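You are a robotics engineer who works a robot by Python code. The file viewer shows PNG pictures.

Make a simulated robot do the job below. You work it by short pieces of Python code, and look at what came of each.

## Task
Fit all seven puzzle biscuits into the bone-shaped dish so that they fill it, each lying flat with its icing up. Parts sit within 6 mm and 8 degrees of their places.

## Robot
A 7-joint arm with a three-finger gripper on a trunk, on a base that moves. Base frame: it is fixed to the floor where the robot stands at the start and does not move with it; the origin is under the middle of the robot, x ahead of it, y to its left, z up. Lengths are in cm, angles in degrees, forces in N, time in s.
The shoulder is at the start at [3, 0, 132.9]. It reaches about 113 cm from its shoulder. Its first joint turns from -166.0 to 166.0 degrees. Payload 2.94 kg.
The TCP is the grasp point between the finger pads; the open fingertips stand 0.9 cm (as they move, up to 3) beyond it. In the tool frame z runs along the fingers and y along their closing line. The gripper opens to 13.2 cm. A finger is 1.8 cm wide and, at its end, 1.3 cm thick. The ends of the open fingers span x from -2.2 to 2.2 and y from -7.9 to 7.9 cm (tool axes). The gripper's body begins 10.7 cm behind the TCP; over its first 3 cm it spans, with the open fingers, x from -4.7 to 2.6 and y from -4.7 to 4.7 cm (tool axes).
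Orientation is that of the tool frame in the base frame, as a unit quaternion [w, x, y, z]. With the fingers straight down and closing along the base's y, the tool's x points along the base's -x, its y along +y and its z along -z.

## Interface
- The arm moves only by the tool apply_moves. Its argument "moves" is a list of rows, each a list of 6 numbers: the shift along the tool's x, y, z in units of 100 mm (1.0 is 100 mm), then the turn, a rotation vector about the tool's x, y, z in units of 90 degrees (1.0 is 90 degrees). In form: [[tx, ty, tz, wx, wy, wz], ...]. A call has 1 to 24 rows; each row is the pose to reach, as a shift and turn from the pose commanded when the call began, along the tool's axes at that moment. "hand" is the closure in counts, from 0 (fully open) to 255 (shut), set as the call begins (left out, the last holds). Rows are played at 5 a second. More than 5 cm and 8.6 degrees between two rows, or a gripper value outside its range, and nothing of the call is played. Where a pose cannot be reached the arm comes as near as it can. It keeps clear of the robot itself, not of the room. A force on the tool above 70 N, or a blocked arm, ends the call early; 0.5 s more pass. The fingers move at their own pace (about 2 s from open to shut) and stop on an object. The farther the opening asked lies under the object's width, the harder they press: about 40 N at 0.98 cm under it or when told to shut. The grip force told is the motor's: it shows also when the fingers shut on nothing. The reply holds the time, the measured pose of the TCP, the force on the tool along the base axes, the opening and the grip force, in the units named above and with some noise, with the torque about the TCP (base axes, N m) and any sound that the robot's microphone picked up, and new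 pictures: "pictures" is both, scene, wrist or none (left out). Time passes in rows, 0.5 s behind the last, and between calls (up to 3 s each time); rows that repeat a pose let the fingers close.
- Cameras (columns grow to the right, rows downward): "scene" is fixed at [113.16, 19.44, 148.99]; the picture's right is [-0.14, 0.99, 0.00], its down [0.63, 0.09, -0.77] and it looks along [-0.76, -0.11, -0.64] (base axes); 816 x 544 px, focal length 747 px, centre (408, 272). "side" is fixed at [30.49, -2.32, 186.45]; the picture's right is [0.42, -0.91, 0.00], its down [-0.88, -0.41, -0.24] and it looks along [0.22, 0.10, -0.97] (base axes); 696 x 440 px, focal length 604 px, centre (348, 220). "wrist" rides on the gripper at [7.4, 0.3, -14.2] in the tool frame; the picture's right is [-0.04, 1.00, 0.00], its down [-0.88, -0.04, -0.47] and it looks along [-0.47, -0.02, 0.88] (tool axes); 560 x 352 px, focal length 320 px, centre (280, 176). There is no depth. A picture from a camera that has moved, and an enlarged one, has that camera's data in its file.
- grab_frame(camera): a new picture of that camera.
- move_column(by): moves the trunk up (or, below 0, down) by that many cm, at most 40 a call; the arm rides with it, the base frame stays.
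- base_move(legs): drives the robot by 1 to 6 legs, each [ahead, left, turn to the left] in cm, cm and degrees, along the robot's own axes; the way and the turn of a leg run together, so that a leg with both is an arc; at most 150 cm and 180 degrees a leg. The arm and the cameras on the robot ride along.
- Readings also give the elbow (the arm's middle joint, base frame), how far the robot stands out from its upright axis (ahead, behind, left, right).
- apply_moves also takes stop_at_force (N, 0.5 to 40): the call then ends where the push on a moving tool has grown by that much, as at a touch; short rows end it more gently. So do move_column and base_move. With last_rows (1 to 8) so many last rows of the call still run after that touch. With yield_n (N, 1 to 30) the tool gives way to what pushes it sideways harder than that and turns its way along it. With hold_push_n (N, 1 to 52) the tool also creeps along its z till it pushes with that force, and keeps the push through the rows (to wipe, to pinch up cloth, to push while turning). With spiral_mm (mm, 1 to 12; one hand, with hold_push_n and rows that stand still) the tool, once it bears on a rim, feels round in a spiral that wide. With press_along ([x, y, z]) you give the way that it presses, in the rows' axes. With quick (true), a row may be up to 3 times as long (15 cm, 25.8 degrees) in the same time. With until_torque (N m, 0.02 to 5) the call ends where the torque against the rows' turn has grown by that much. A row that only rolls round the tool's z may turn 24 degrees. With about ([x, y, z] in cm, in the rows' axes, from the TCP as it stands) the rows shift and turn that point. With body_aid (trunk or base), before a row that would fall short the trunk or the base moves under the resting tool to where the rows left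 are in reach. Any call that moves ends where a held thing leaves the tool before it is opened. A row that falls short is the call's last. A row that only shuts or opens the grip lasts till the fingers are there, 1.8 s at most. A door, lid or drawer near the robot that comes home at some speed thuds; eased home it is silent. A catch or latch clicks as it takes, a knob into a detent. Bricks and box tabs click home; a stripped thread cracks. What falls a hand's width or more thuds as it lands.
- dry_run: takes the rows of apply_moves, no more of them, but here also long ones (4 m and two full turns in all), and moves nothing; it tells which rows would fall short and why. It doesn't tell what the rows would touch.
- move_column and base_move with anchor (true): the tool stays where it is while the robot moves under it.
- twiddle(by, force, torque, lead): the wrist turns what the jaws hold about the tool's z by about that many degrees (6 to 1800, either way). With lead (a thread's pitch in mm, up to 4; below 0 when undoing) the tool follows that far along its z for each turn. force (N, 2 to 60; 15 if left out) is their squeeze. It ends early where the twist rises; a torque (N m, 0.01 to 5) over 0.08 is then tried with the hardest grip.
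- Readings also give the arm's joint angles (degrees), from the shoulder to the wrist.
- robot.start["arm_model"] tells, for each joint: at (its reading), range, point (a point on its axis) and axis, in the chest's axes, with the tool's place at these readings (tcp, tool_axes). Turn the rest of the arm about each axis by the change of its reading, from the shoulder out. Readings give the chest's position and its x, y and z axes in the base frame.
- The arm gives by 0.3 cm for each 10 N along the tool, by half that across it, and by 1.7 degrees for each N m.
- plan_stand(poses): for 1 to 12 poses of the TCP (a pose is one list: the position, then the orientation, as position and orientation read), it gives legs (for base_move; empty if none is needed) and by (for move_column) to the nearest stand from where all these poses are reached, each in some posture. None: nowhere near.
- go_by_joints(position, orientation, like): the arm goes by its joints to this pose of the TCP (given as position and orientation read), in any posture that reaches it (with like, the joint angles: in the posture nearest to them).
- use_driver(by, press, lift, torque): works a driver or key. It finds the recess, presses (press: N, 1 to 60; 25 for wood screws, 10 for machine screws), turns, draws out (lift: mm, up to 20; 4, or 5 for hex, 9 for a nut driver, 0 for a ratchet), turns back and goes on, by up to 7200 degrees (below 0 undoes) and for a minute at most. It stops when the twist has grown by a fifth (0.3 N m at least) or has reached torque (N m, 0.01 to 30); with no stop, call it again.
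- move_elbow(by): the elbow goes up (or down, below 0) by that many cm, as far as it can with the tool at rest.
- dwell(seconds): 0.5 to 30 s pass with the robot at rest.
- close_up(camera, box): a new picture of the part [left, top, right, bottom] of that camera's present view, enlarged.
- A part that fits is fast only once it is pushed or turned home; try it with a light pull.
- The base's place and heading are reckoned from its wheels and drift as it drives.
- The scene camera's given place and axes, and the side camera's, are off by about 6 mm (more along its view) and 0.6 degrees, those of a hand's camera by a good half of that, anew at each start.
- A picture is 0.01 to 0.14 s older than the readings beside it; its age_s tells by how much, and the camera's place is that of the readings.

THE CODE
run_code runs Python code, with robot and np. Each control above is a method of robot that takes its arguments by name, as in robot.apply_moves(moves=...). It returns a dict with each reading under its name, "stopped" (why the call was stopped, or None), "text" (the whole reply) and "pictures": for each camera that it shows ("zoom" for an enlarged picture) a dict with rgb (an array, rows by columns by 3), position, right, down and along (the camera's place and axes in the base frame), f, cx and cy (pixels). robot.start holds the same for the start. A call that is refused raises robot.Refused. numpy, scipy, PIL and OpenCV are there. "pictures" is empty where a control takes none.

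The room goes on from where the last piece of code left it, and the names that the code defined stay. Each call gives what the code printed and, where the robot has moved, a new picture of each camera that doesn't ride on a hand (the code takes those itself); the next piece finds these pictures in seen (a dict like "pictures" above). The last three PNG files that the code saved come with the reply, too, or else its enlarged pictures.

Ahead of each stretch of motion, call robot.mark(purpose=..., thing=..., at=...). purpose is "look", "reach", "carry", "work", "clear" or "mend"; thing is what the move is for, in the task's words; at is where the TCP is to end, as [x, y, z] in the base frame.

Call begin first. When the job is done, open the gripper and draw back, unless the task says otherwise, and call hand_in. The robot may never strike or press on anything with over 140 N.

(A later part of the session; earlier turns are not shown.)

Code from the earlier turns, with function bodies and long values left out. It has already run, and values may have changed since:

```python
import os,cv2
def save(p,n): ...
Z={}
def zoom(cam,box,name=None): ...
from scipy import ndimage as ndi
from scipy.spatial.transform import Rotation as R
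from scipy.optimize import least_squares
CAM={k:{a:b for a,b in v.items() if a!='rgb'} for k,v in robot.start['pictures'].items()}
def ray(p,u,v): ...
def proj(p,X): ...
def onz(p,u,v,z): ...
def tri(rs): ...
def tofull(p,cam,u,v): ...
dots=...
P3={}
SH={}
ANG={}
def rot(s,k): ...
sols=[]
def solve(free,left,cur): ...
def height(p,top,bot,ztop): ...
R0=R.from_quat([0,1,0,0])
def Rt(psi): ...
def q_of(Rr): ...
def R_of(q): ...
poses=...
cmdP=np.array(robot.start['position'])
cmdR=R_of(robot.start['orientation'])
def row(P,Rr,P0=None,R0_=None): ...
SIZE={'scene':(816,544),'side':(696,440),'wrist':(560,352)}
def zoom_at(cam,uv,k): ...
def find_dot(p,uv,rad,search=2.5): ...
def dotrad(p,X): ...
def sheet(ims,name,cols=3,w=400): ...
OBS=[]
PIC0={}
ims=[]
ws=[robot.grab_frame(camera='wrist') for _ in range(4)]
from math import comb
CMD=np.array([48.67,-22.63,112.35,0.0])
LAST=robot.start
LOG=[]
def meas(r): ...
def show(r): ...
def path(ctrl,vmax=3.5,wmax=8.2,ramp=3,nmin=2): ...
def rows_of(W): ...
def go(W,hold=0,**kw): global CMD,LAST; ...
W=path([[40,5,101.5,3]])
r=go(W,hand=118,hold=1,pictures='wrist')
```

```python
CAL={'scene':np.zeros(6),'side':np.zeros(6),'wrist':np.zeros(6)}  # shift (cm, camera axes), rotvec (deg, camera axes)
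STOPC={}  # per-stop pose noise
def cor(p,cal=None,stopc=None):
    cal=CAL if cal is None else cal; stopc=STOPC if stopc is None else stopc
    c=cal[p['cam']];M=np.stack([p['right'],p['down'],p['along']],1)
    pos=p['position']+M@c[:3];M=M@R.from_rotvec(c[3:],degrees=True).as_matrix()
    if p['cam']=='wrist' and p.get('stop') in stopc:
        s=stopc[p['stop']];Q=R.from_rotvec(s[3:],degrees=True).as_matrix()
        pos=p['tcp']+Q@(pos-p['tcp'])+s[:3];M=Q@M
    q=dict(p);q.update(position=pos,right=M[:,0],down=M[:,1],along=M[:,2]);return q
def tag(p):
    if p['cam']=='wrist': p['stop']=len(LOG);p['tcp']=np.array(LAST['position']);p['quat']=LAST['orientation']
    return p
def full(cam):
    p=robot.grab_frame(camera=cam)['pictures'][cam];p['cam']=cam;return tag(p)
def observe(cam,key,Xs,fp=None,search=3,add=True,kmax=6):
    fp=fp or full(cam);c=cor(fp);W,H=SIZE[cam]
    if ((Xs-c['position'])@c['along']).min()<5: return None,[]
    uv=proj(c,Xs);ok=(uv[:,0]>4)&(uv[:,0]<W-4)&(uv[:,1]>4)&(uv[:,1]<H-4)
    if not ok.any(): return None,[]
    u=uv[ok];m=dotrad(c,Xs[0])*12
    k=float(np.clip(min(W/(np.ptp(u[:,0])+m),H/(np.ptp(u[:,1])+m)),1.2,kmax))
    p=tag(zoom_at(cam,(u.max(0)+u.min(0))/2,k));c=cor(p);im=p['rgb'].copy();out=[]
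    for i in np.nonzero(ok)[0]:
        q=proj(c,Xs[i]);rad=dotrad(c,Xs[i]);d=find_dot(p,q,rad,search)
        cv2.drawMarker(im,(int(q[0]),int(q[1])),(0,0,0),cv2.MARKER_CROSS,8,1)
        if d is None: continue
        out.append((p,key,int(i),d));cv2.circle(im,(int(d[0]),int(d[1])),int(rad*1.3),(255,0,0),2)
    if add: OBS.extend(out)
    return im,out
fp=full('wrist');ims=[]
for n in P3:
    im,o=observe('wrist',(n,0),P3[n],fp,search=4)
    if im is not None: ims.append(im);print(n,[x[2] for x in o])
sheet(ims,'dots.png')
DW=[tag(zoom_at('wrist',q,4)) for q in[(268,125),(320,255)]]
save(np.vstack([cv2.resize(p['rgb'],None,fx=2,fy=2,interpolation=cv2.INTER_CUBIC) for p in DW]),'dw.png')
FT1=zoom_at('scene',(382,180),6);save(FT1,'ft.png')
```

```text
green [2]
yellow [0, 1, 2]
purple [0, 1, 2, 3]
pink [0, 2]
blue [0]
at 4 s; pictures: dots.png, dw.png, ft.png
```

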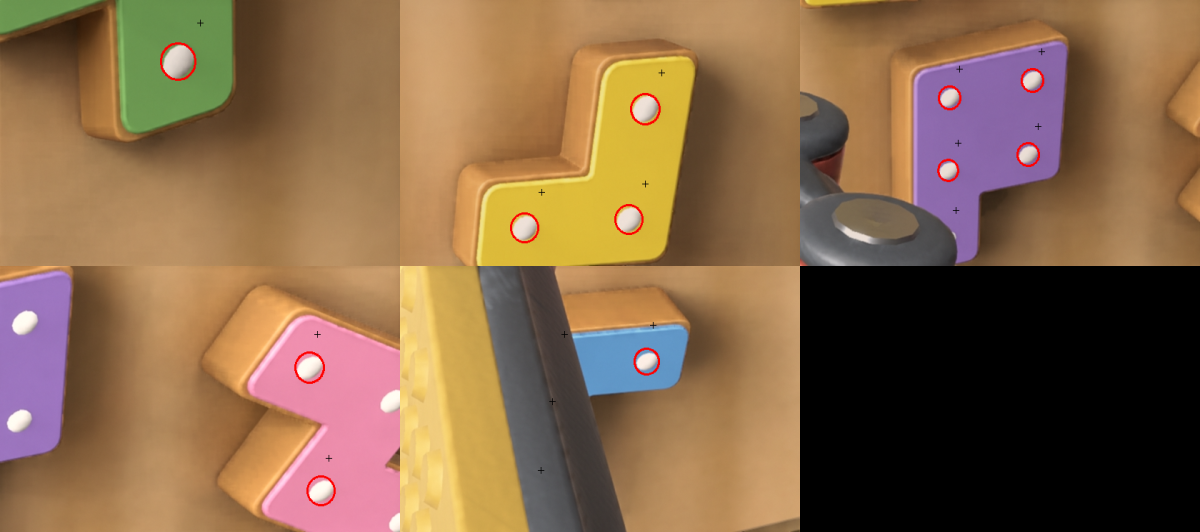

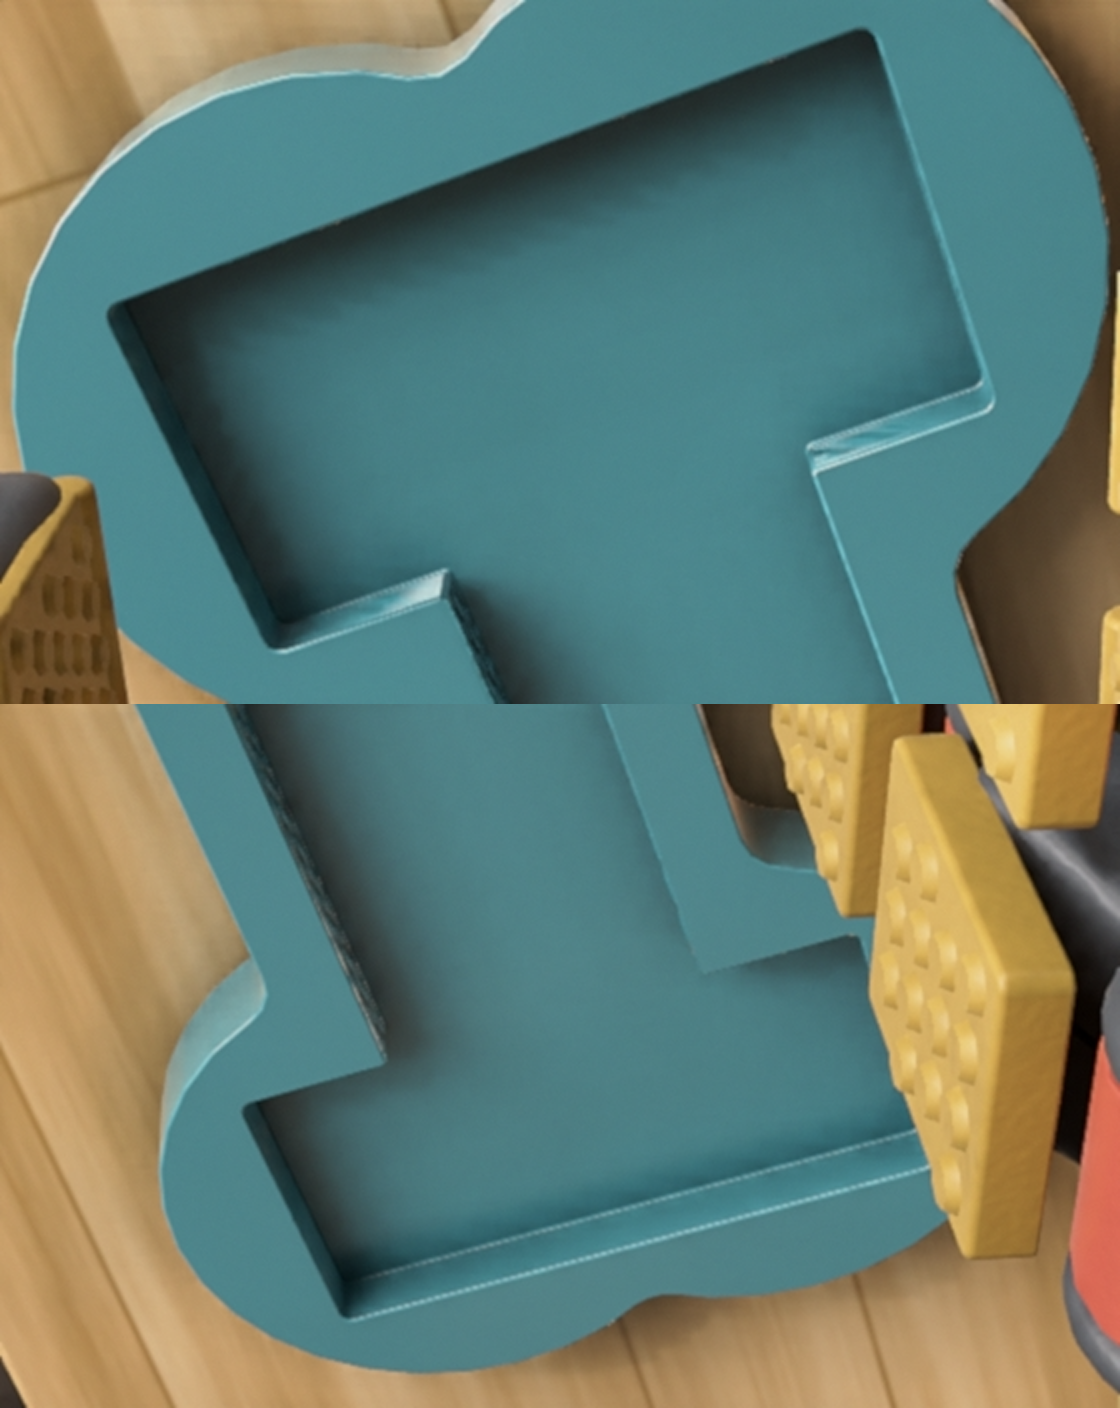

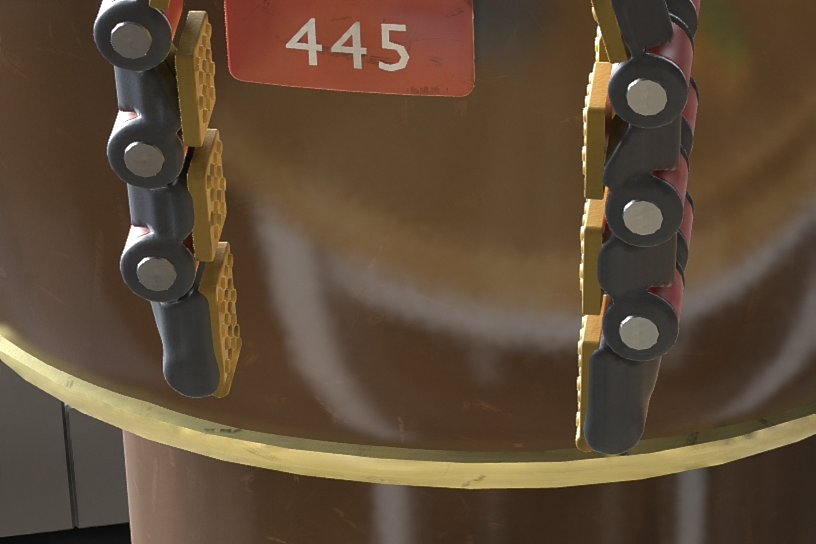

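```python
for k in Z: Z[k]['cam']={'sc':'scene','si':'side','w_':'wrist'}[k[:2]]
DC=np.array([(-5,-2),(-5,2),(-3,2),(-3,1),(3,1),(3,2),(5,2),(5,-2),(3,-2),(3,-1),(-3,-1),(-3,-2)],float)
DE=np.stack([np.where(np.abs(DC[:,0])==5,1,-1)*np.sign(DC[:,0]),np.sign(DC[:,1])],1)
DOBS=[]
for i,q in {0:(105,308),1:(874,24),2:(997,408),3:(815,473),10:(447,596),11:(273,655)}.items(): DOBS.append((DW[0],i,(np.array(q)+.5)/2))
for i,q in {4:(704,972),5:(860,932),7:(344,1321),8:(240,1106),9:(386,1062)}.items(): DOBS.append((DW[1],i,(np.array(q)+.5-[0,704])/2))
for i,q in {0:(127,182),1:(622,108),2:(678,278),3:(554,297),10:(294,339),11:(166,357)}.items(): DOBS.append((Z['sc_dish1'],i,np.array(q)+.5))
for i,q in {8:(128,186),9:(251,163),4:(509,118),5:(632,96),6:(702,304),7:(174,403)}.items(): DOBS.append((Z['sc_dish2'],i,np.array(q)+.5))
def R2(a): a=np.radians(a);return np.array([[np.cos(a),-np.sin(a)],[np.sin(a),np.cos(a)]])
PP={(n,0):np.array([*P3[n][0,:2],np.degrees(ANG[n])]) for n in P3}
G={'c':2.6,'zb':84.1,'zd':83.7,'dish':np.array([52.8,8.2,20.4,82.75,0.1])}
def dotsW(key,PP_=None,G_=None):
    pp=(PP_ or PP)[key];g=G_ or G
    xy=SH[key[0]]*g['c']@R2(pp[2]).T+pp[:2]
    return np.c_[xy,np.full(len(xy),g['zb'] if key[1]==0 else g['zd'])]
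def dishW(G_=None):
    g=G_ or G;d=g['dish'];xy=(DC*g['c']+DE*d[4])@R2(d[2]).T+d[:2];return np.c_[xy,np.full(12,d[3])]
EXTRA=[]
def BA(verbose=True):
    global CAL,STOPC,PP,G,COV
    keys=list(PP);stops=sorted({o[0]['stop'] for o in OBS+DOBS if o[0]['cam']=='wrist'});cams=['scene','side','wrist']
    x0=np.r_[np.concatenate([CAL[c] for c in cams]),G['c'],G['zb'],G['zd'],G['dish'],np.concatenate([PP[k] for k in keys]),np.concatenate([STOPC.get(s,np.zeros(6)) for s in stops])]
    def un(x):
        cal={c:x[6*i:6*i+6] for i,c in enumerate(cams)};g={'c':x[18],'zb':x[19],'zd':x[20],'dish':x[21:26]}
        pp={k:x[26+3*i:29+3*i] for i,k in enumerate(keys)};o=26+3*len(keys)
        return cal,g,pp,{s:x[o+6*i:o+6*i+6] for i,s in enumerate(stops)}
    grp={}
    for p,key,i,uv in OBS: grp.setdefault((id(p),key),[p,key,[],[]]);grp[id(p),key][2].append(i);grp[id(p),key][3].append(uv)
    for p,i,uv in DOBS: grp.setdefault((id(p),'d'),[p,'d',[],[]]);grp[id(p),'d'][2].append(i);grp[id(p),'d'][3].append(uv)
    def res(x,rep=False):
        cal,g,pp,sc=un(x);out=[];st={}
        for p,key,ii,uv in grp.values():
            c=cor(p,cal,sc);X=(dishW(g) if key=='d' else dotsW(key,pp,g))[ii]
            e=(proj(c,X)-uv)*((X-c['position'])@c['along'])[:,None]/c['f']
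            out.append(e.ravel()/(0.025 if key=='d' else 0.015));st.setdefault((p['cam'],p.get('stop'),key=='d'),[]).append(e.ravel())
        if rep: print('rms cm',{k:round(float(np.sqrt(np.mean(np.concatenate(v)**2))),3) for k,v in st.items()})
        out+=[cal['scene']/[.6,.6,1,.6,.6,.6],cal['side']/[.6,.6,1,.6,.6,.6],cal['wrist']/[.35,.35,.5,.35,.35,.35],[(g['c']-2.6)/.05,(g['zd']-83.7)/1]]
        out+=[s/[.04,.04,.04,.1,.1,.1] for s in sc.values()]
        for f in EXTRA: out.append(f(cal,g,pp,sc))
        return np.concatenate(out)
    s=least_squares(res,x0,loss='soft_l1',f_scale=2.5);CAL,G,PP,STOPC=un(s.x)
    sd=un(np.sqrt(np.diag(np.linalg.inv(s.jac.T@s.jac))))
    if verbose:
        res(s.x,True)
        for c in cams: print(c,CAL[c].round(2),'+-',sd[0][c].round(2))
        print({k:np.round(v,3) for k,v in G.items()},'+-',{k:np.round(v,3) for k,v in sd[1].items()})
        if verbose>1:
            print({k:v.round(2) for k,v in PP.items()});print({k:v.round(2) for k,v in STOPC.items()})
np.set_printoptions(suppress=True,linewidth=200)
BA(2)
```

```text
rms cm {('scene', None, False): 0.002, ('side', None, False): 0.002, ('wrist', 1, False): 0.002, ('wrist', 1, True): 0.019, ('scene', None, True): 0.016}
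scene [-0.55 -0.2  -0.17 -0.02 -0.34  0.1 ] +- [0.41 0.42 0.66 0.04 0.19 0.16]
side [-0.09  0.03 -0.02  0.44  0.06 -0.57] +- [0.34 0.33 0.64 0.11 0.14 0.24]
wrist [ 0.16 -0.01  0.14  0.16 -0.08 -0.07] +- [0.29 0.31 0.36 0.12 0.15 0.23]
{'c': np.float64(2.582), 'zb': np.float64(84.84), 'zd': np.float64(83.7), 'dish': array([53.477,  7.755, 20.679, 83.723,  0.085])} +- {'c': np.float64(0.021), 'zb': np.float64(0.481), 'zd': np.float64(1.0), 'dish': array([0.316, 0.288, 0.25 , 0.486, 0.005])}
{('green', 0): array([28.24, 20.02, 17.46]), ('brown', 0): array([28.88, 30.55, 65.75]), ('yellow', 0): array([38.97, 20.91,  5.03]), ('purple', 0): array([ 45.78,  22.86, 103.22]), ('pink', 0): array([46.27, 32.77, 70.85]), ('blue', 0): array([ 58.05,  28.09, -83.46]), ('orange', 0): array([ 57.16,  45.52, -80.71])}
{1: array([ 0.  ,  0.  , -0.  , -0.01,  0.01,  0.  ])}
at 4 s; pictures: none, as the robot has not moved
```

```python
GR={'yellow':((1,-.5),(-.45,0),90),'pink':((1,-.5),(-.2,0),90),'green':((1,-.5),(0,0),90),'orange':((1,.5),(-.2,0),270),'blue':((.5,0),(0,.12),360),'purple':((1,-.5),(-.12,0),90),'brown':((.5,-.5),(0,0),0)}
def grasp_xy(n,pp):
    a,b,d=GR[n];g=np.array(a)*G['c']+b
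    return R2(pp[2])@g+pp[:2],pp[2]+d-90
xy,psi=grasp_xy('yellow',PP['yellow',0]);print(xy,psi)
W=path([[*xy,98,psi],[*xy,91.0,psi]]);print(len(W))
r=go(W,hold=1)
def look_all(keys,cam='wrist',name='dots.png'):
    fp=full(cam);ims=[fp['rgb']]
    for k in keys:
        im,o=observe(cam,k,dotsW(k),fp)
        if im is not None: ims.append(im);print(k,[x[2] for x in o],end='; ')
    print();sheet(ims,name)
look_all(list(PP));BA(2)
FT2=zoom_at('scene',proj(cor(full('scene')),[*xy,86.5]),6);save(FT2,'ft.png')
```

```text
[41.20279609 19.81231447] 5.026012166773782
9
t 5.7 pos [41.15 19.86 91.16] psi 5.39 zaxis tilt [-0.22 -0.13] F [-0.3, -0.1, 0.7] T [-0.02, 0.02, 0.01] w 7.08 ff 0.0 stop None cmd [41.2  19.81 91.    5.03]
('yellow', 0) [0, 1, 2]; ('purple', 0) [0, 2, 4]; ('pink', 0) [1, 2, 3]; ('blue', 0) [0, 1, 2, 3]; ('orange', 0) []; 
rms cm {('scene', None, False): 0.002, ('side', None, False): 0.002, ('wrist', 1, False): 0.002, ('wrist', 2, False): 0.001, ('wrist', 1, True): 0.019, ('scene', None, True): 0.016}
scene [-0.48 -0.17 -0.23 -0.02 -0.39  0.05] +- [0.37 0.37 0.4  0.04 0.14 0.11]
side [-0.06  0.04 -0.09  0.43  0.04 -0.64] +- [0.33 0.33 0.43 0.11 0.13 0.17]
wrist [ 0.12 -0.02  0.15  0.19 -0.03 -0.1 ] +- [0.28 0.29 0.36 0.09 0.12 0.16]
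{'c': np.float64(2.585), 'zb': np.float64(84.79), 'zd': np.float64(83.7), 'dish': array([53.473,  7.754, 20.755, 83.67 ,  0.085])} +- {'c': np.float64(0.008), 'zb': np.float64(0.375), 'zd': np.float64(1.0), 'dish': array([0.307, 0.282, 0.173, 0.376, 0.005])}
{('green', 0): array([28.19, 20.  , 17.54]), ('brown', 0): array([28.82, 30.55, 65.82]), ('yellow', 0): array([38.93, 20.91,  5.1 ]), ('purple', 0): array([ 45.75,  22.87, 103.29]), ('pink', 0): array([46.22, 32.79, 70.92]), ('blue', 0): array([ 58.03,  28.11, -83.38]), ('orange', 0): array([ 57.11,  45.56, -80.63])}
{1: array([-0.01,  0.  , -0.  , -0.03,  0.  ,  0.03]), 2: array([ 0.01,  0.  ,  0.  ,  0.02,  0.01, -0.02])}
at 6 s; pictures: scene, side, dots.png, ft.png
```

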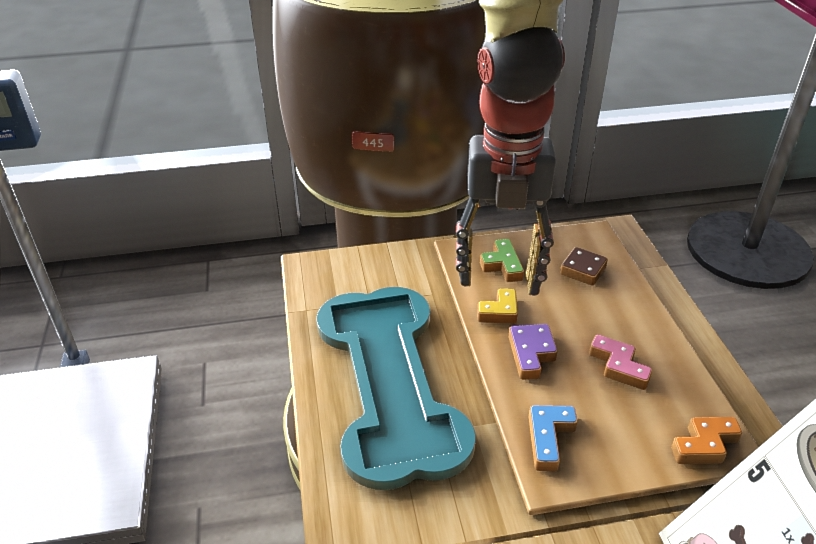

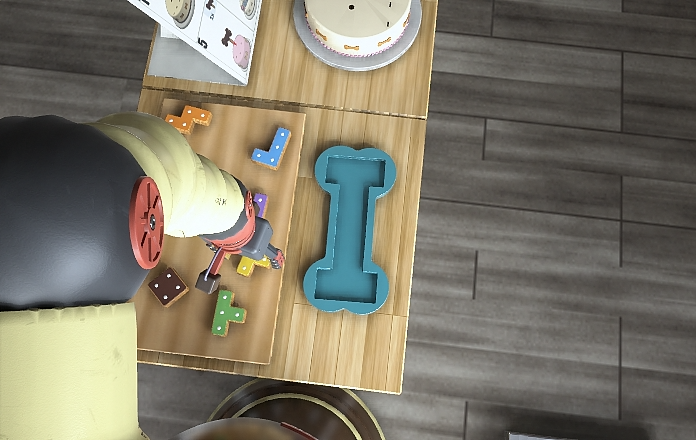

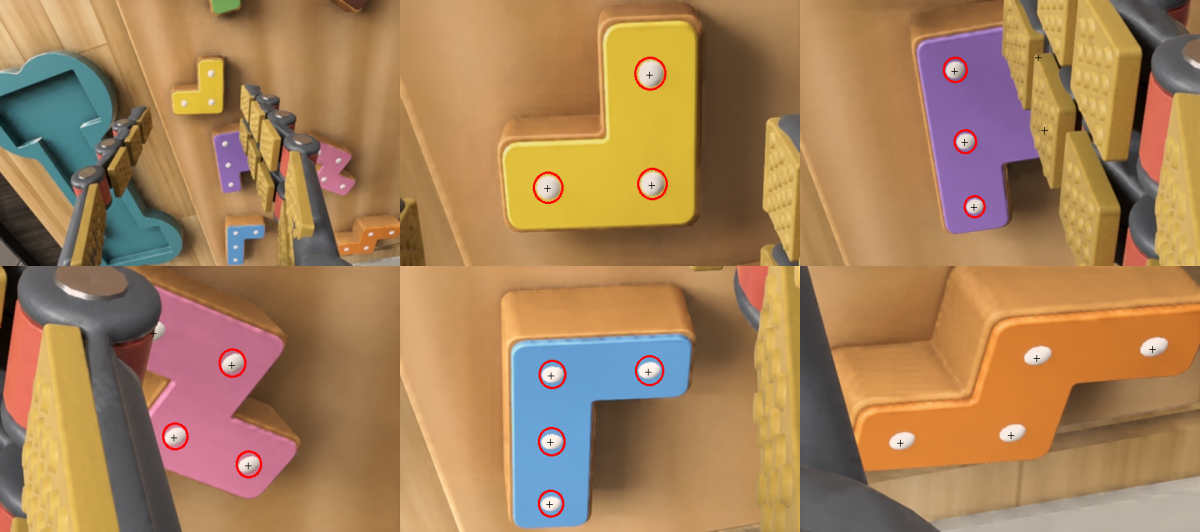

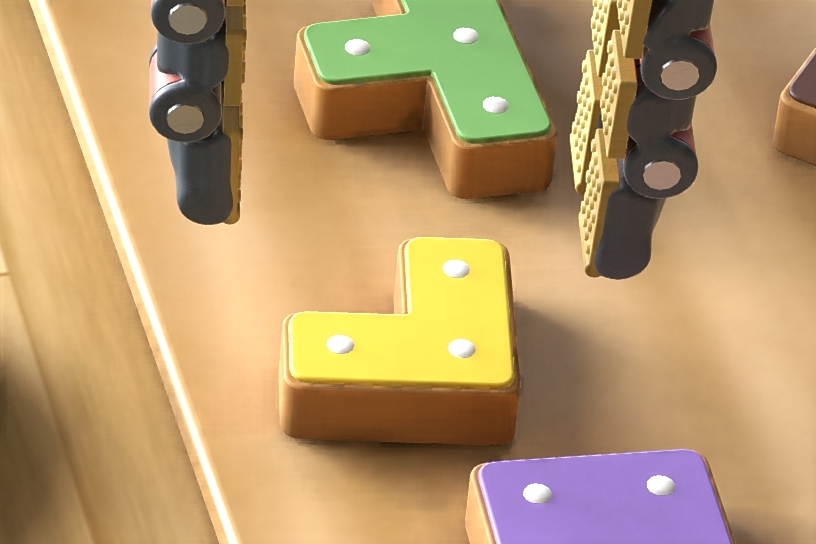

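```python
def toolW(X,r=None):
    r=r or LAST;return R_of(r['orientation']).apply(X)+np.array(r['position'])
def pads(w,zt,L=2.4):
    out=[]
    for x0,x1,s in[(-.9,.9,-1),(.4,2.2,1),(-2.2,-.4,1)]:
        out.append(np.array([[x0,s*w/2,zt-L],[x0,s*w/2,zt],[x1,s*w/2,zt],[x1,s*w/2,zt-L]]))
    return out
def draw(p,polys,sc=1,col=(255,0,0),im=None,closed=True):
    c=cor(p)
    if im is None: im=cv2.resize(p['rgb'],None,fx=sc,fy=sc,interpolation=cv2.INTER_CUBIC)
    for P in polys:
        cv2.polylines(im,[np.round((proj(c,P)*sc-.5)*16).astype(np.int32)],closed,col,1,cv2.LINE_AA,4)
    return im
WF=[tag(zoom_at('wrist',q,4)) for q in[(190,170),(352,160)]]
pl=[toolW(P) for P in pads(7.08,2.7)]
save(np.vstack([draw(p,pl,2) for p in WF]),'wf.png')
save(draw(FT2,pl,1.5),'ft.png')
R2stop=dict(LAST)
```

```text
at 6 s; pictures: wf.png, ft.png
```

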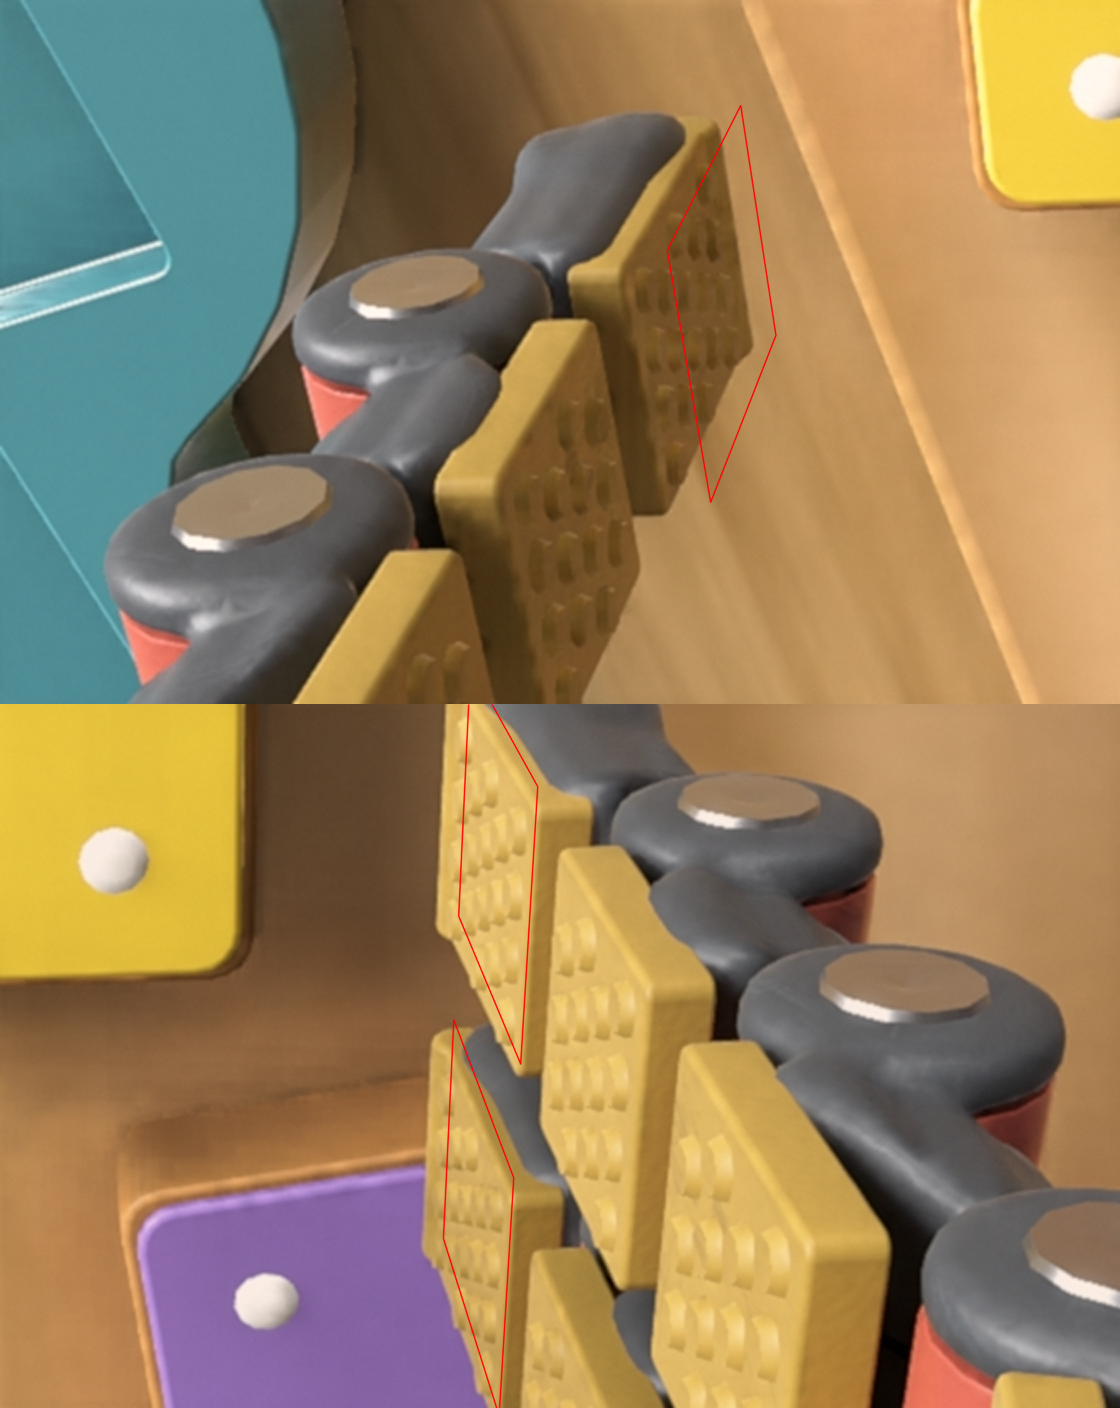

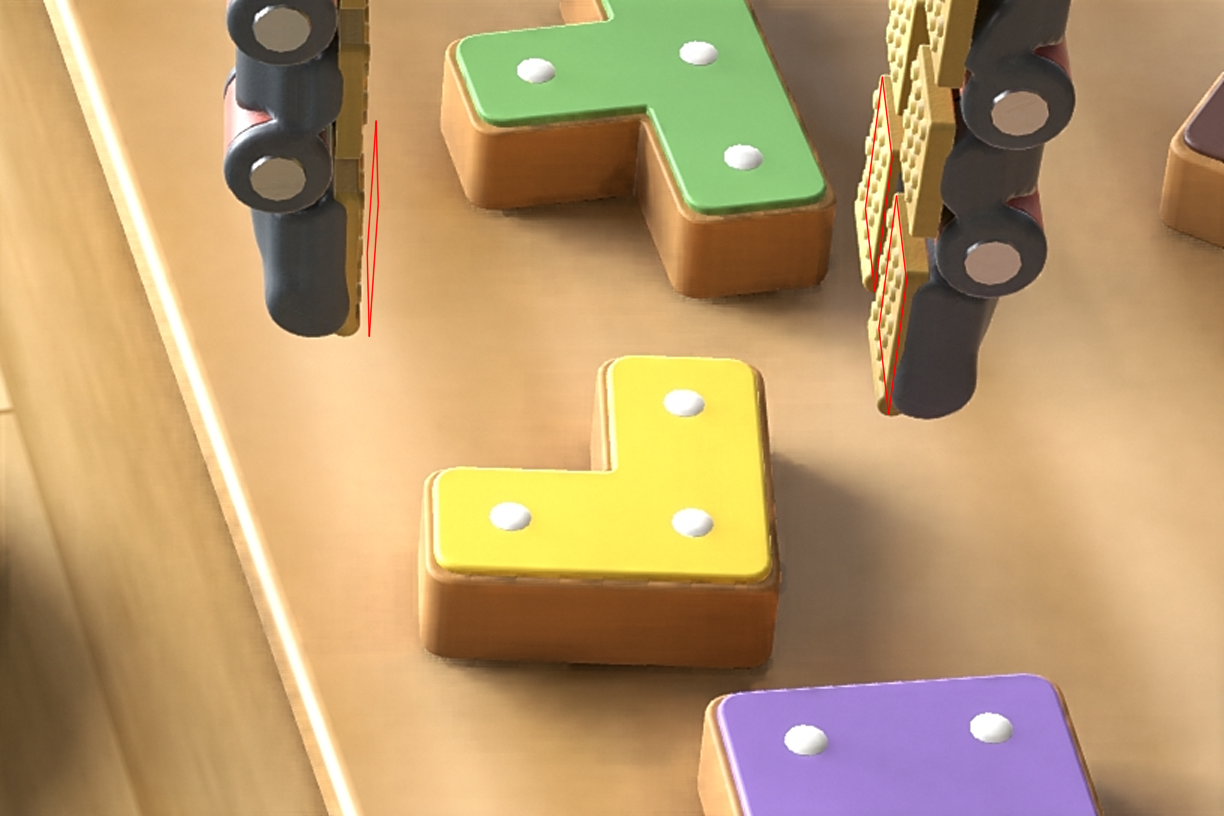

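```python
ZT=2.85
FO=[(WF[0],(.9,-3.54),np.array((716,117))/2),(WF[0],(-.9,-3.54),np.array((753,349))/2),(WF[1],(.4,3.54),np.array((435,226))/2),(WF[1],(-.4,3.54),np.array((431,329))/2),(WF[1],(-2.2,3.54),np.array((421,548))/2),
(FT2,(-.9,-3.54),np.array((358,337))/1.5),(FT2,(-2.2,3.54),np.array((879,416))/1.5),(FT2,(.4,3.54),np.array((863,290))/1.5),(FT2,(2.2,3.54),np.array((855,208))/1.5)]
def fres(cal,g,pp,sc):
    out=[];s=sc[2];Q=R.from_rotvec(s[3:],degrees=True);t=np.array(R2stop['position'])
    for p,xy,uv in FO:
        X=t+Q.apply(toolW([*xy,ZT],R2stop)-t)+s[:3];c=cor(p,cal,sc)
        out.append((proj(c,X)-uv)*((X-c['position'])@c['along'])/c['f']/0.04)
    return np.concatenate(out)
EXTRA[:]=[fres];BA(2);print((fres(CAL,G,PP,STOPC)*.04).round(3))
def outline(n,g,c=None):
    c=c or G['c'];S={tuple(x) for x in SH[n].tolist()};E={}
    for i,j in S:
        for a,b,nb in[((i,j),(i+1,j),(i,j-1)),((i+1,j),(i+1,j+1),(i+1,j)),((i+1,j+1),(i,j+1),(i,j+1)),((i,j+1),(i,j),(i-1,j))]:
            if nb not in S:E[a]=b
    v=[min(E)]
    while E[v[-1]]!=v[0]:v.append(E[v[-1]])
    v=np.array(v,float);out=[]
    for k in range(len(v)):
        d0=v[k]-v[k-1];d1=v[(k+1)%len(v)]-v[k]
        if d0@d1>.5:continue
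        out.append((v[k]-.5)*c+g*np.array([-d0[1]-d1[1],d0[0]+d1[0]]))
    return np.array(out)
def outW(n,pp,z,g):
    xy=outline(n,g)@R2(pp[2]).T+pp[:2];return np.c_[xy,np.full(len(xy),z)]
fp=full('wrist');pY=tag(zoom_at('wrist',proj(cor(fp),[*CMD[:2]-[.9,0],84.4]),3.6))
pp=PP['yellow',0];zt=G['zb']-.2
a=draw(pY,[outW('yellow',pp,zt,.05)],2);a=draw(pY,[outW('yellow',pp,zt-1.6,.05)],2,(0,0,255),a);save(a,'a.png')
p=PIC0['yellow','scene'];a=draw(p,[outW('yellow',pp,zt,.05)],3);a=draw(p,[outW('yellow',pp,zt-1.6,.05)],3,(0,0,255),a);save(a[450:1300,750:1700],'b.png')
p=PIC0['yellow','side'];a=draw(p,[outW('yellow',pp,zt,.05)],3);a=draw(p,[outW('yellow',pp,zt-1.6,.05)],3,(0,0,255),a);save(a[250:1100,600:1500],'c.png')
```

```text
rms cm {('scene', None, False): 0.002, ('side', None, False): 0.002, ('wrist', 1, False): 0.002, ('wrist', 2, False): 0.001, ('wrist', 1, True): 0.019, ('scene', None, True): 0.016}
scene [-0.32 -0.06 -0.04 -0.02 -0.38  0.06] +- [0.2  0.08 0.22 0.04 0.12 0.1 ]
side [-0.21  0.08  0.13  0.42  0.02 -0.63] +- [0.23 0.2  0.24 0.11 0.13 0.15]
wrist [ 0.29 -0.18  0.29  0.19 -0.04 -0.1 ] +- [0.04 0.03 0.05 0.09 0.11 0.13]
{'c': np.float64(2.584), 'zb': np.float64(84.592), 'zd': np.float64(83.7), 'dish': array([53.391,  7.914, 20.752, 83.472,  0.085])} +- {'c': np.float64(0.006), 'zb': np.float64(0.046), 'zd': np.float64(1.0), 'dish': array([0.052, 0.047, 0.148, 0.048, 0.005])}
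{('green', 0): array([28.12, 20.16, 17.54]), ('brown', 0): array([28.74, 30.7 , 65.82]), ('yellow', 0): array([38.85, 21.07,  5.09]), ('purple', 0): array([ 45.67,  23.03, 103.29]), ('pink', 0): array([46.14, 32.94, 70.92]), ('blue', 0): array([ 57.94,  28.27, -83.39]), ('orange', 0): array([ 57.03,  45.72, -80.64])}
{1: array([-0.01,  0.  , -0.01, -0.03,  0.  ,  0.03]), 2: array([ 0.01,  0.  ,  0.01,  0.02,  0.02, -0.03])}
[ 0.008  0.011  0.003 -0.007  0.006 -0.003  0.003  0.002  0.007 -0.004 -0.006 -0.005 -0.023 -0.019  0.01   0.015 -0.005  0.008]
at 6 s; pictures: a.png, b.png, c.png
```

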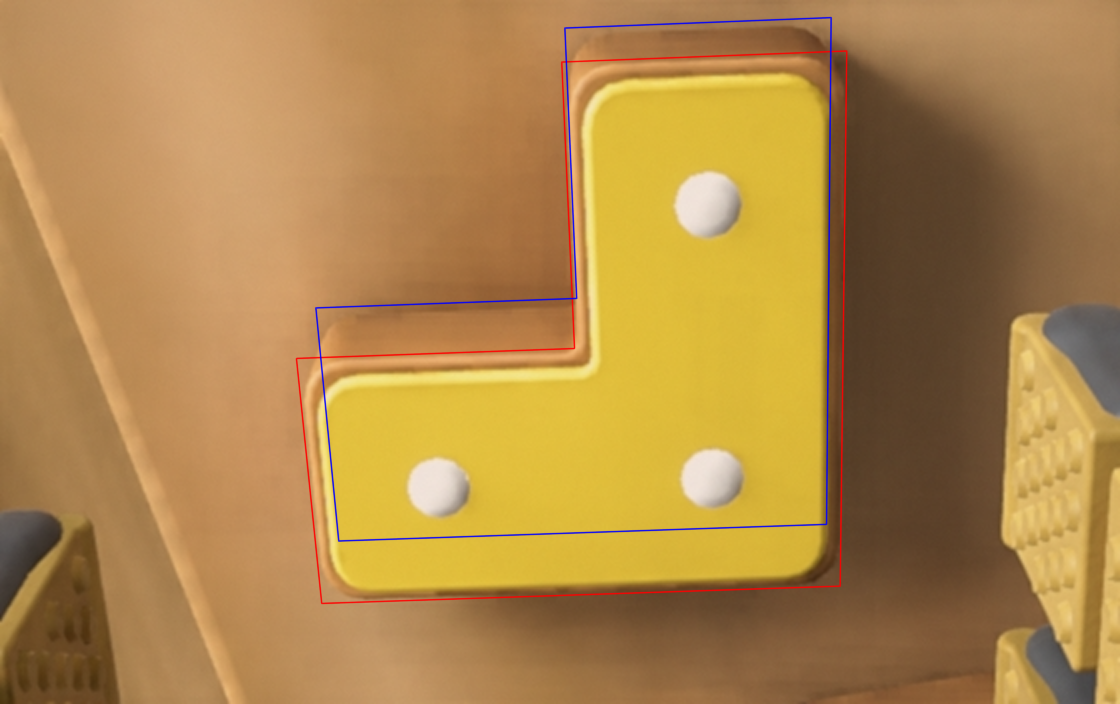

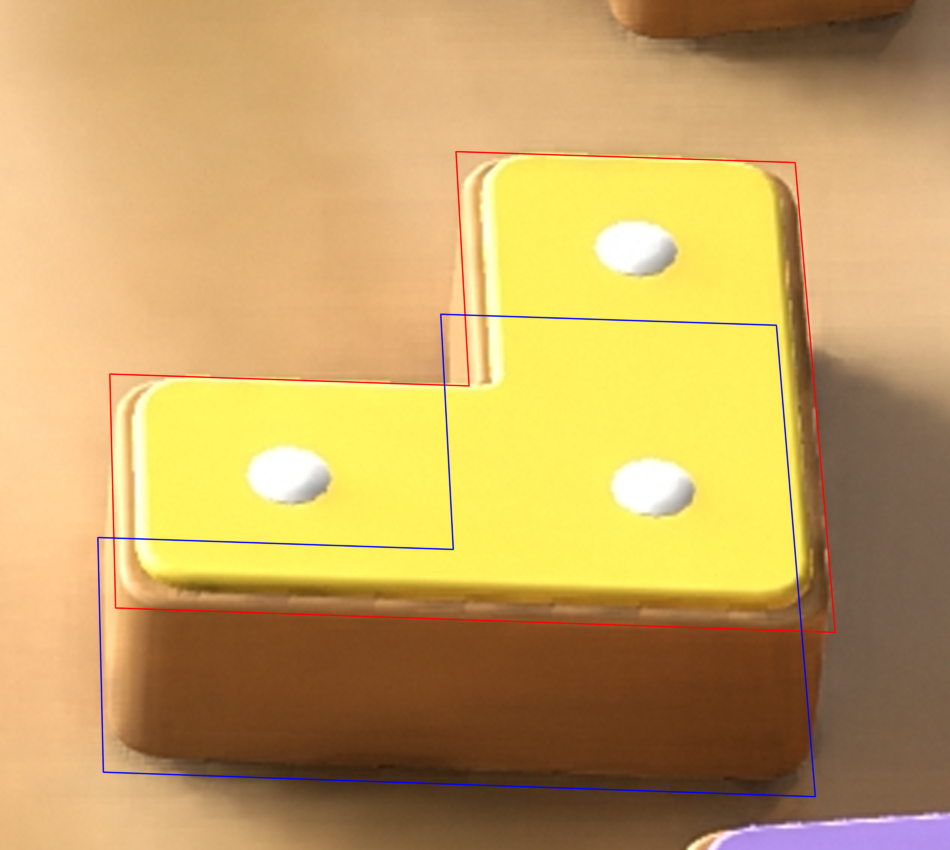

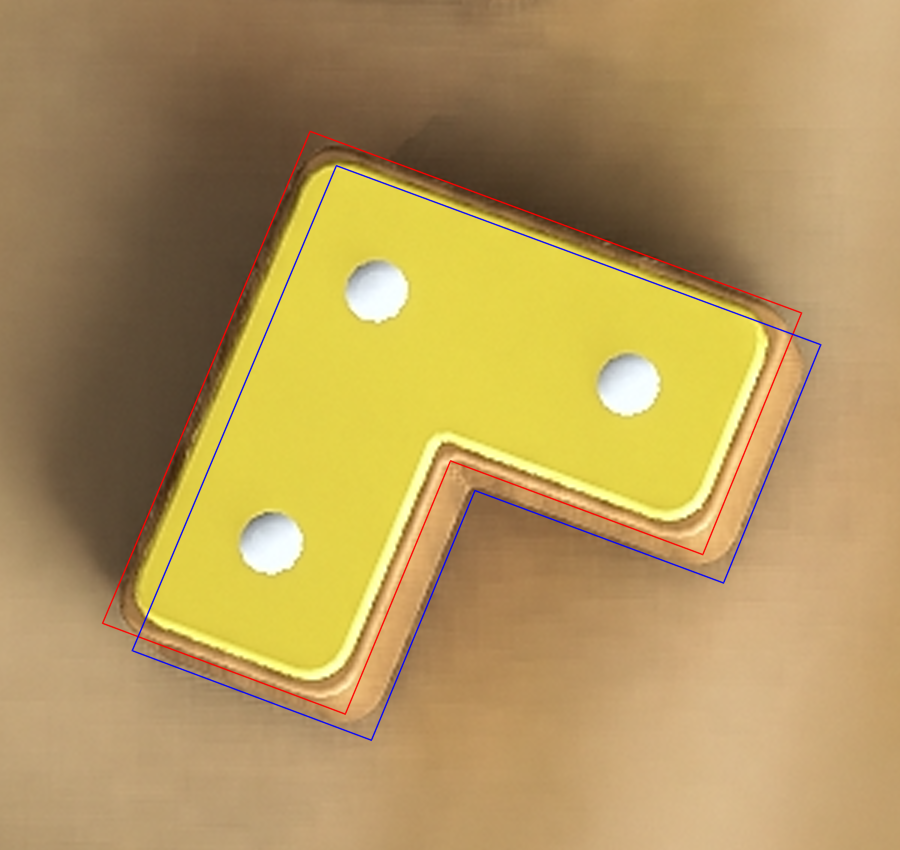

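```python
OFF=np.array([-0.04,0.06,0.18,0.0]);ZG=G['zb']-.2-.7+2.99
xy,psi=grasp_xy('yellow',PP['yellow',0]);T=np.array([*xy,ZG,psi])-OFF
robot.mark(purpose='reach',thing='yellow biscuit',at=[float(v) for v in T[:3]])
r=go(path([T],vmax=2),stop_at_force=8)
r=go([CMD]*3,hand=166)
def look_held(n,guess,name='held.png',k=3.2):
    # guess: dots in world; returns 6-DOF fit from wrist + scene (+side)
    obs=[];ims=[]
    for cam in('wrist','scene','side'):
        fp=full(cam);im,o=observe(cam,(n,'h'),guess,fp,search=2.5,add=False)
        if im is not None and(o or cam!='side'): ims.append(im)
        obs+=o
    L=np.c_[SH[n]*G['c'],np.zeros(len(SH[n]))];m=L.mean(0);d=guess[1]-guess[0]
    def W_(x): return (R.from_rotvec([x[4],x[5],0],degrees=True)*R.from_euler('z',x[3],degrees=True)).apply(L-m)+x[:3]
    def f(x):
        X=W_(x);o=[]
        for p,_,i,uv in obs:
            c=cor(p);o.append((proj(c,X[i])-uv)*((X[i]-c['position'])@c['along'])/c['f']/.01+(x[6:8]/.01 if p['cam']=='wrist' else 0))
        return np.r_[np.concatenate(o),x[4:6]/5,x[6:8]/.03]
    s=least_squares(f,np.r_[guess.mean(0),np.degrees(np.arctan2(d[1],d[0])),0,0,0,0],loss='soft_l1',f_scale=2)
    print(n,'seen',[(o[0]['cam'][:2],o[2]) for o in obs],'centre',s.x[:3].round(3),'yaw',s.x[3].round(2),'tilt',s.x[4:6].round(2),'wrist shift',s.x[6:].round(3),'maxres',np.abs(s.fun[:-4]).max().round(1))
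    sheet(ims,name,len(ims),500)
    return W_(s.x)
Xh=look_held('yellow',dotsW(('yellow',0)));print((Xh-dotsW(('yellow',0))).round(3))
p=zoom_at('scene',proj(cor(full('scene')),[*xy,85]),6);pl=[toolW(P) for P in pads(5.03,2.99)];save(draw(p,pl,1.5),'ft.png')
p=tag(zoom_at('wrist',(270,140),2.5));save(draw(p,pl,2),'wf.png')
```

```text
t 8.1 pos [41.08 19.99 86.66] psi 5.27 zaxis tilt [-0.22 -0.13] F [-0.2, 0.1, -0.6] T [-0.02, 0.0, 0.01] w 7.08 ff 0.0 stop None cmd [41.13 19.91 86.5   5.09]
t 9.7 pos [41.09 19.98 86.71] psi 5.27 zaxis tilt [-0.22 -0.13] F [0.6, 0.0, 0.2] T [-0.02, 0.0, 0.02] w 5.03 ff 17.2 stop None cmd [41.13 19.91 86.5   5.09]
   mean force: [-0.06, 0.36, -0.01]
yellow seen [('wr', 0), ('wr', 1), ('wr', 2), ('sc', 0), ('sc', 1), ('sc', 2), ('si', 0)] centre [40.651 20.28  84.588] yaw 5.32 tilt [0.12 0.01] wrist shift [ 0.018 -0.109] maxres 1.4
[[ 0.004 -0.087 -0.003]
 [ 0.003 -0.077 -0.002]
 [ 0.013 -0.076 -0.008]]
at 10 s; pictures: scene, side, held.png, ft.png, wf.png
```

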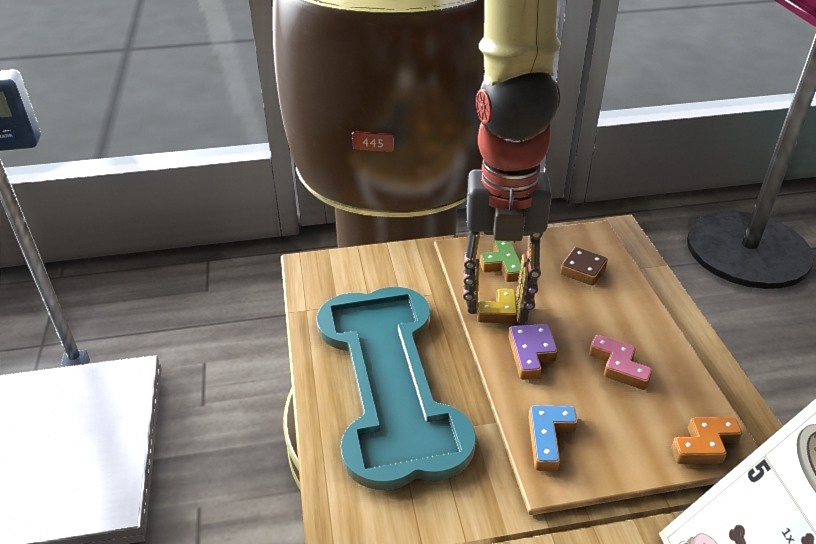

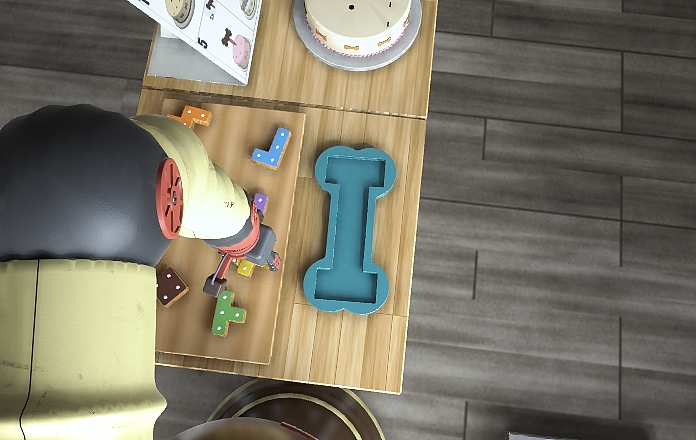

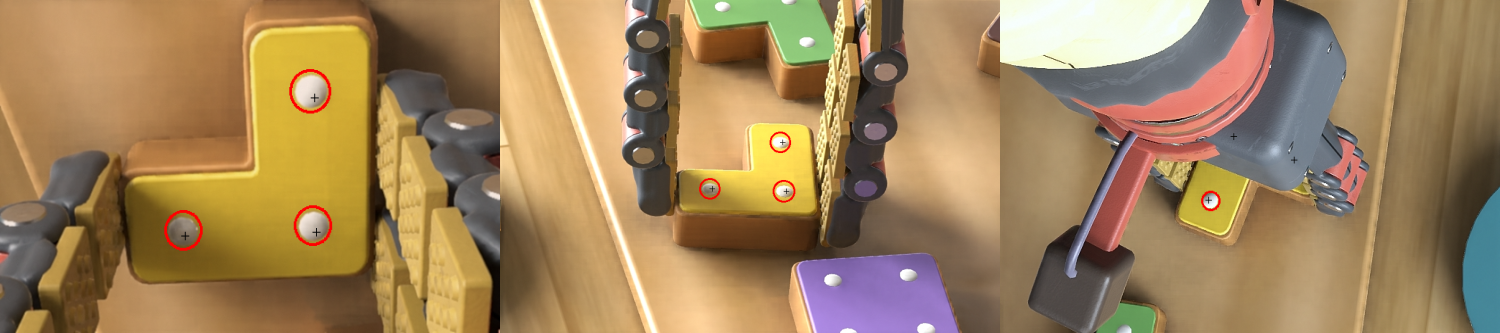

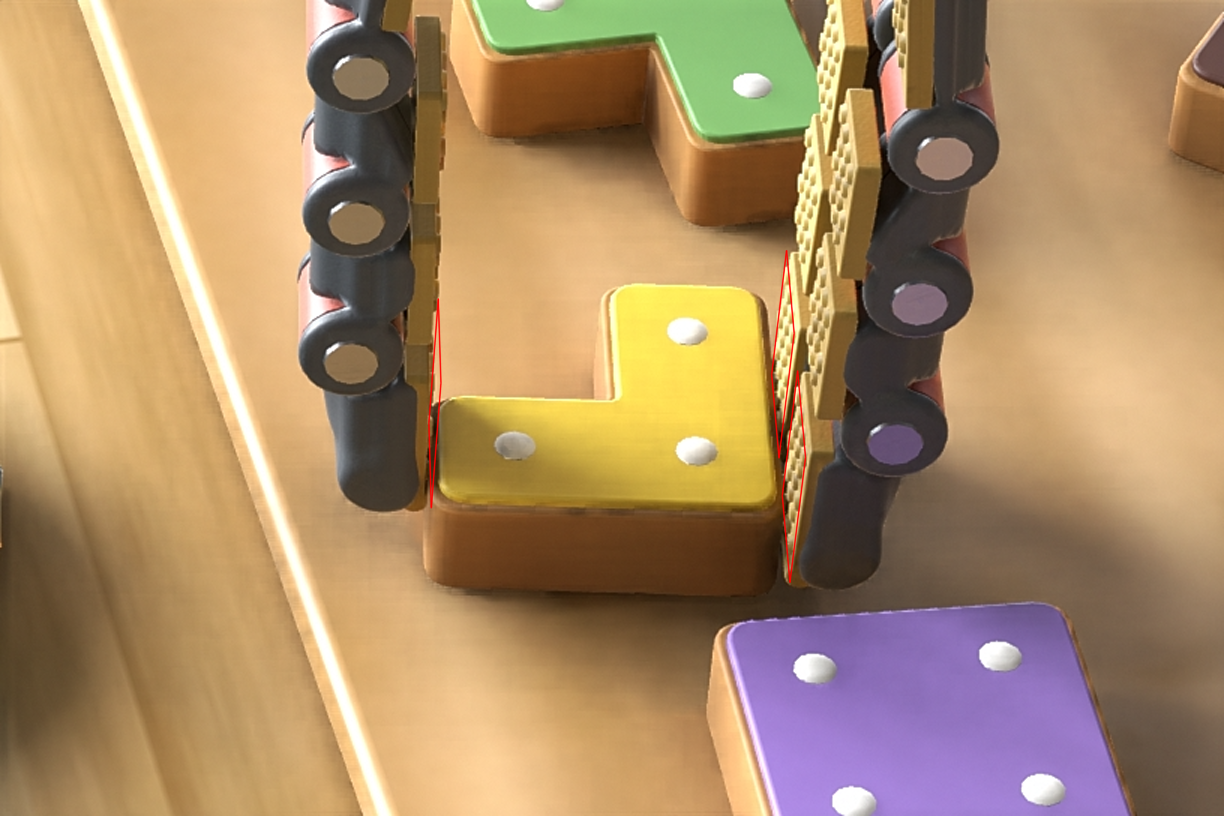

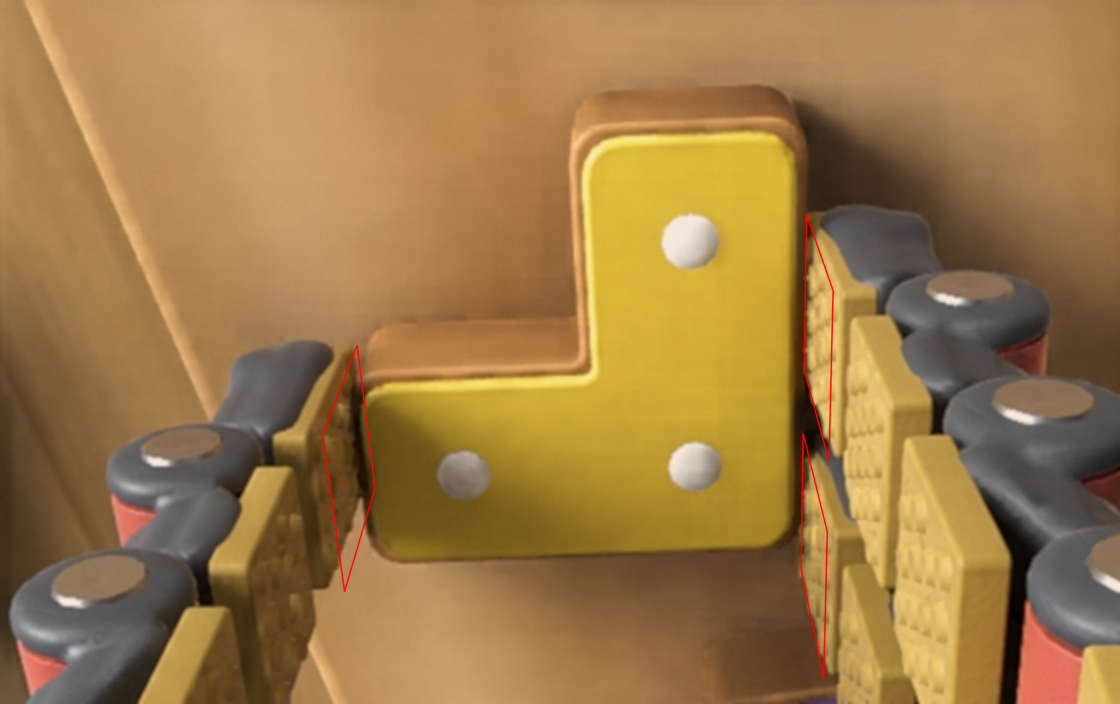

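```python
SOL=sols[1]
BIAS={n:np.zeros(2) for n in SH};BIAS['yellow']=np.array([-.02,-.03])
KADD={'orange':0}
def target(n):
    k,t=SOL[n];d=G['dish']
    return np.array([*(R2(d[2])@((t[0]-[4.5,1.5])*G['c']+BIAS[n])+d[:2]),d[2]+90*k])
def pose_of(n,X):
    L=SH[n]*G['c'];a=L-L.mean(0);b=X[:,:2]-X[:,:2].mean(0)
    th=np.degrees(np.arctan2((a[:,0]*b[:,1]-a[:,1]*b[:,0]).sum(),(a*b).sum()))
    return np.array([*(X[:,:2].mean(0)-R2(th)@L.mean(0)),th])
def wrap(a): return (a+180)%360-180
def cmd_for(n,X,zdots):
    # command that brings held dots X to the target, dots at height zdots
    cur=pose_of(n,X);t=target(n);da=wrap(t[2]-cur[2])
    tcp=CMD[:2]+OFF[:2];new=t[:2]+R2(da)@(tcp-cur[:2])
    Xn=np.c_[(X[:,:2]-cur[:2])@R2(da).T+t[:2],X[:,2]-X[:,2].mean()+zdots]
    return np.array([*(new-OFF[:2]),CMD[2]+zdots-X[:,2].mean(),CMD[3]+da]),Xn
def arc(T,zh,**kw):
    a=[*CMD[:2],zh,CMD[3]];b=[*T[:2],zh,T[3]]
    return path([a,a,b,b,T],**kw)
ZRIM=G['dish'][3]
T,Xn=cmd_for('yellow',Xh,ZRIM+1.8+.5);print(T)
W=arc(T,93.5);print(len(W));print(W.round(1))
robot.mark(purpose='carry',thing='yellow biscuit',at=[float(T[0]),float(T[1]),86.5])
r=go(W,hold=1)
Xh=look_held('yellow',Xn)
print('err',(Xh-Xn).round(3))
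fp=full('wrist');save(draw(fp,[dishW()],2),'wf.png')
p=zoom_at('scene',proj(cor(full('scene')),Xn.mean(0)),6);save(draw(p,[dishW()],1.5),'ft.png')
```

```text
[ 45.04363657   0.9811139   87.68635155 -69.47144528]
14
[[ 41.1  19.9  87.1   5.1]
 [ 41.1  19.8  88.8   4.8]
 [ 41.4  18.8  91.3   0.6]
 [ 41.8  16.7  92.3  -7.4]
 [ 42.2  14.7  92.8 -15.4]
 [ 42.6  12.7  93.  -23.4]
 [ 43.   10.7  93.1 -31.4]
 [ 43.5   8.6  93.1 -39.4]
 [ 43.9   6.6  92.9 -47.3]
 [ 44.3   4.6  92.6 -55.3]
 [ 44.7   2.5  91.9 -63.3]
 [ 45.    1.1  90.  -68.9]
 [ 45.    1.   88.3 -69.5]
 [ 45.    1.   87.7 -69.5]]
t 13.2 pos [44.95  1.09 87.83] psi -69.22 zaxis tilt [-0.12  0.22] F [0.6, 0.2, -0.5] T [-0.03, -0.02, 0.0] w 5.03 ff 16.8 stop None cmd [ 45.04   0.98  87.69 -69.47]
yellow seen [('wr', 0), ('wr', 1), ('wr', 2)] centre [45.157  1.638 85.651] yaw -69.24 tilt [-0.56 -0.05] wrist shift [-0.  0.] maxres 0.0
err [[-0.031  0.088 -0.141]
 [-0.03   0.088 -0.117]
 [-0.03   0.088 -0.104]]
at 13 s; pictures: scene, side, held.png, wf.png, ft.png
```

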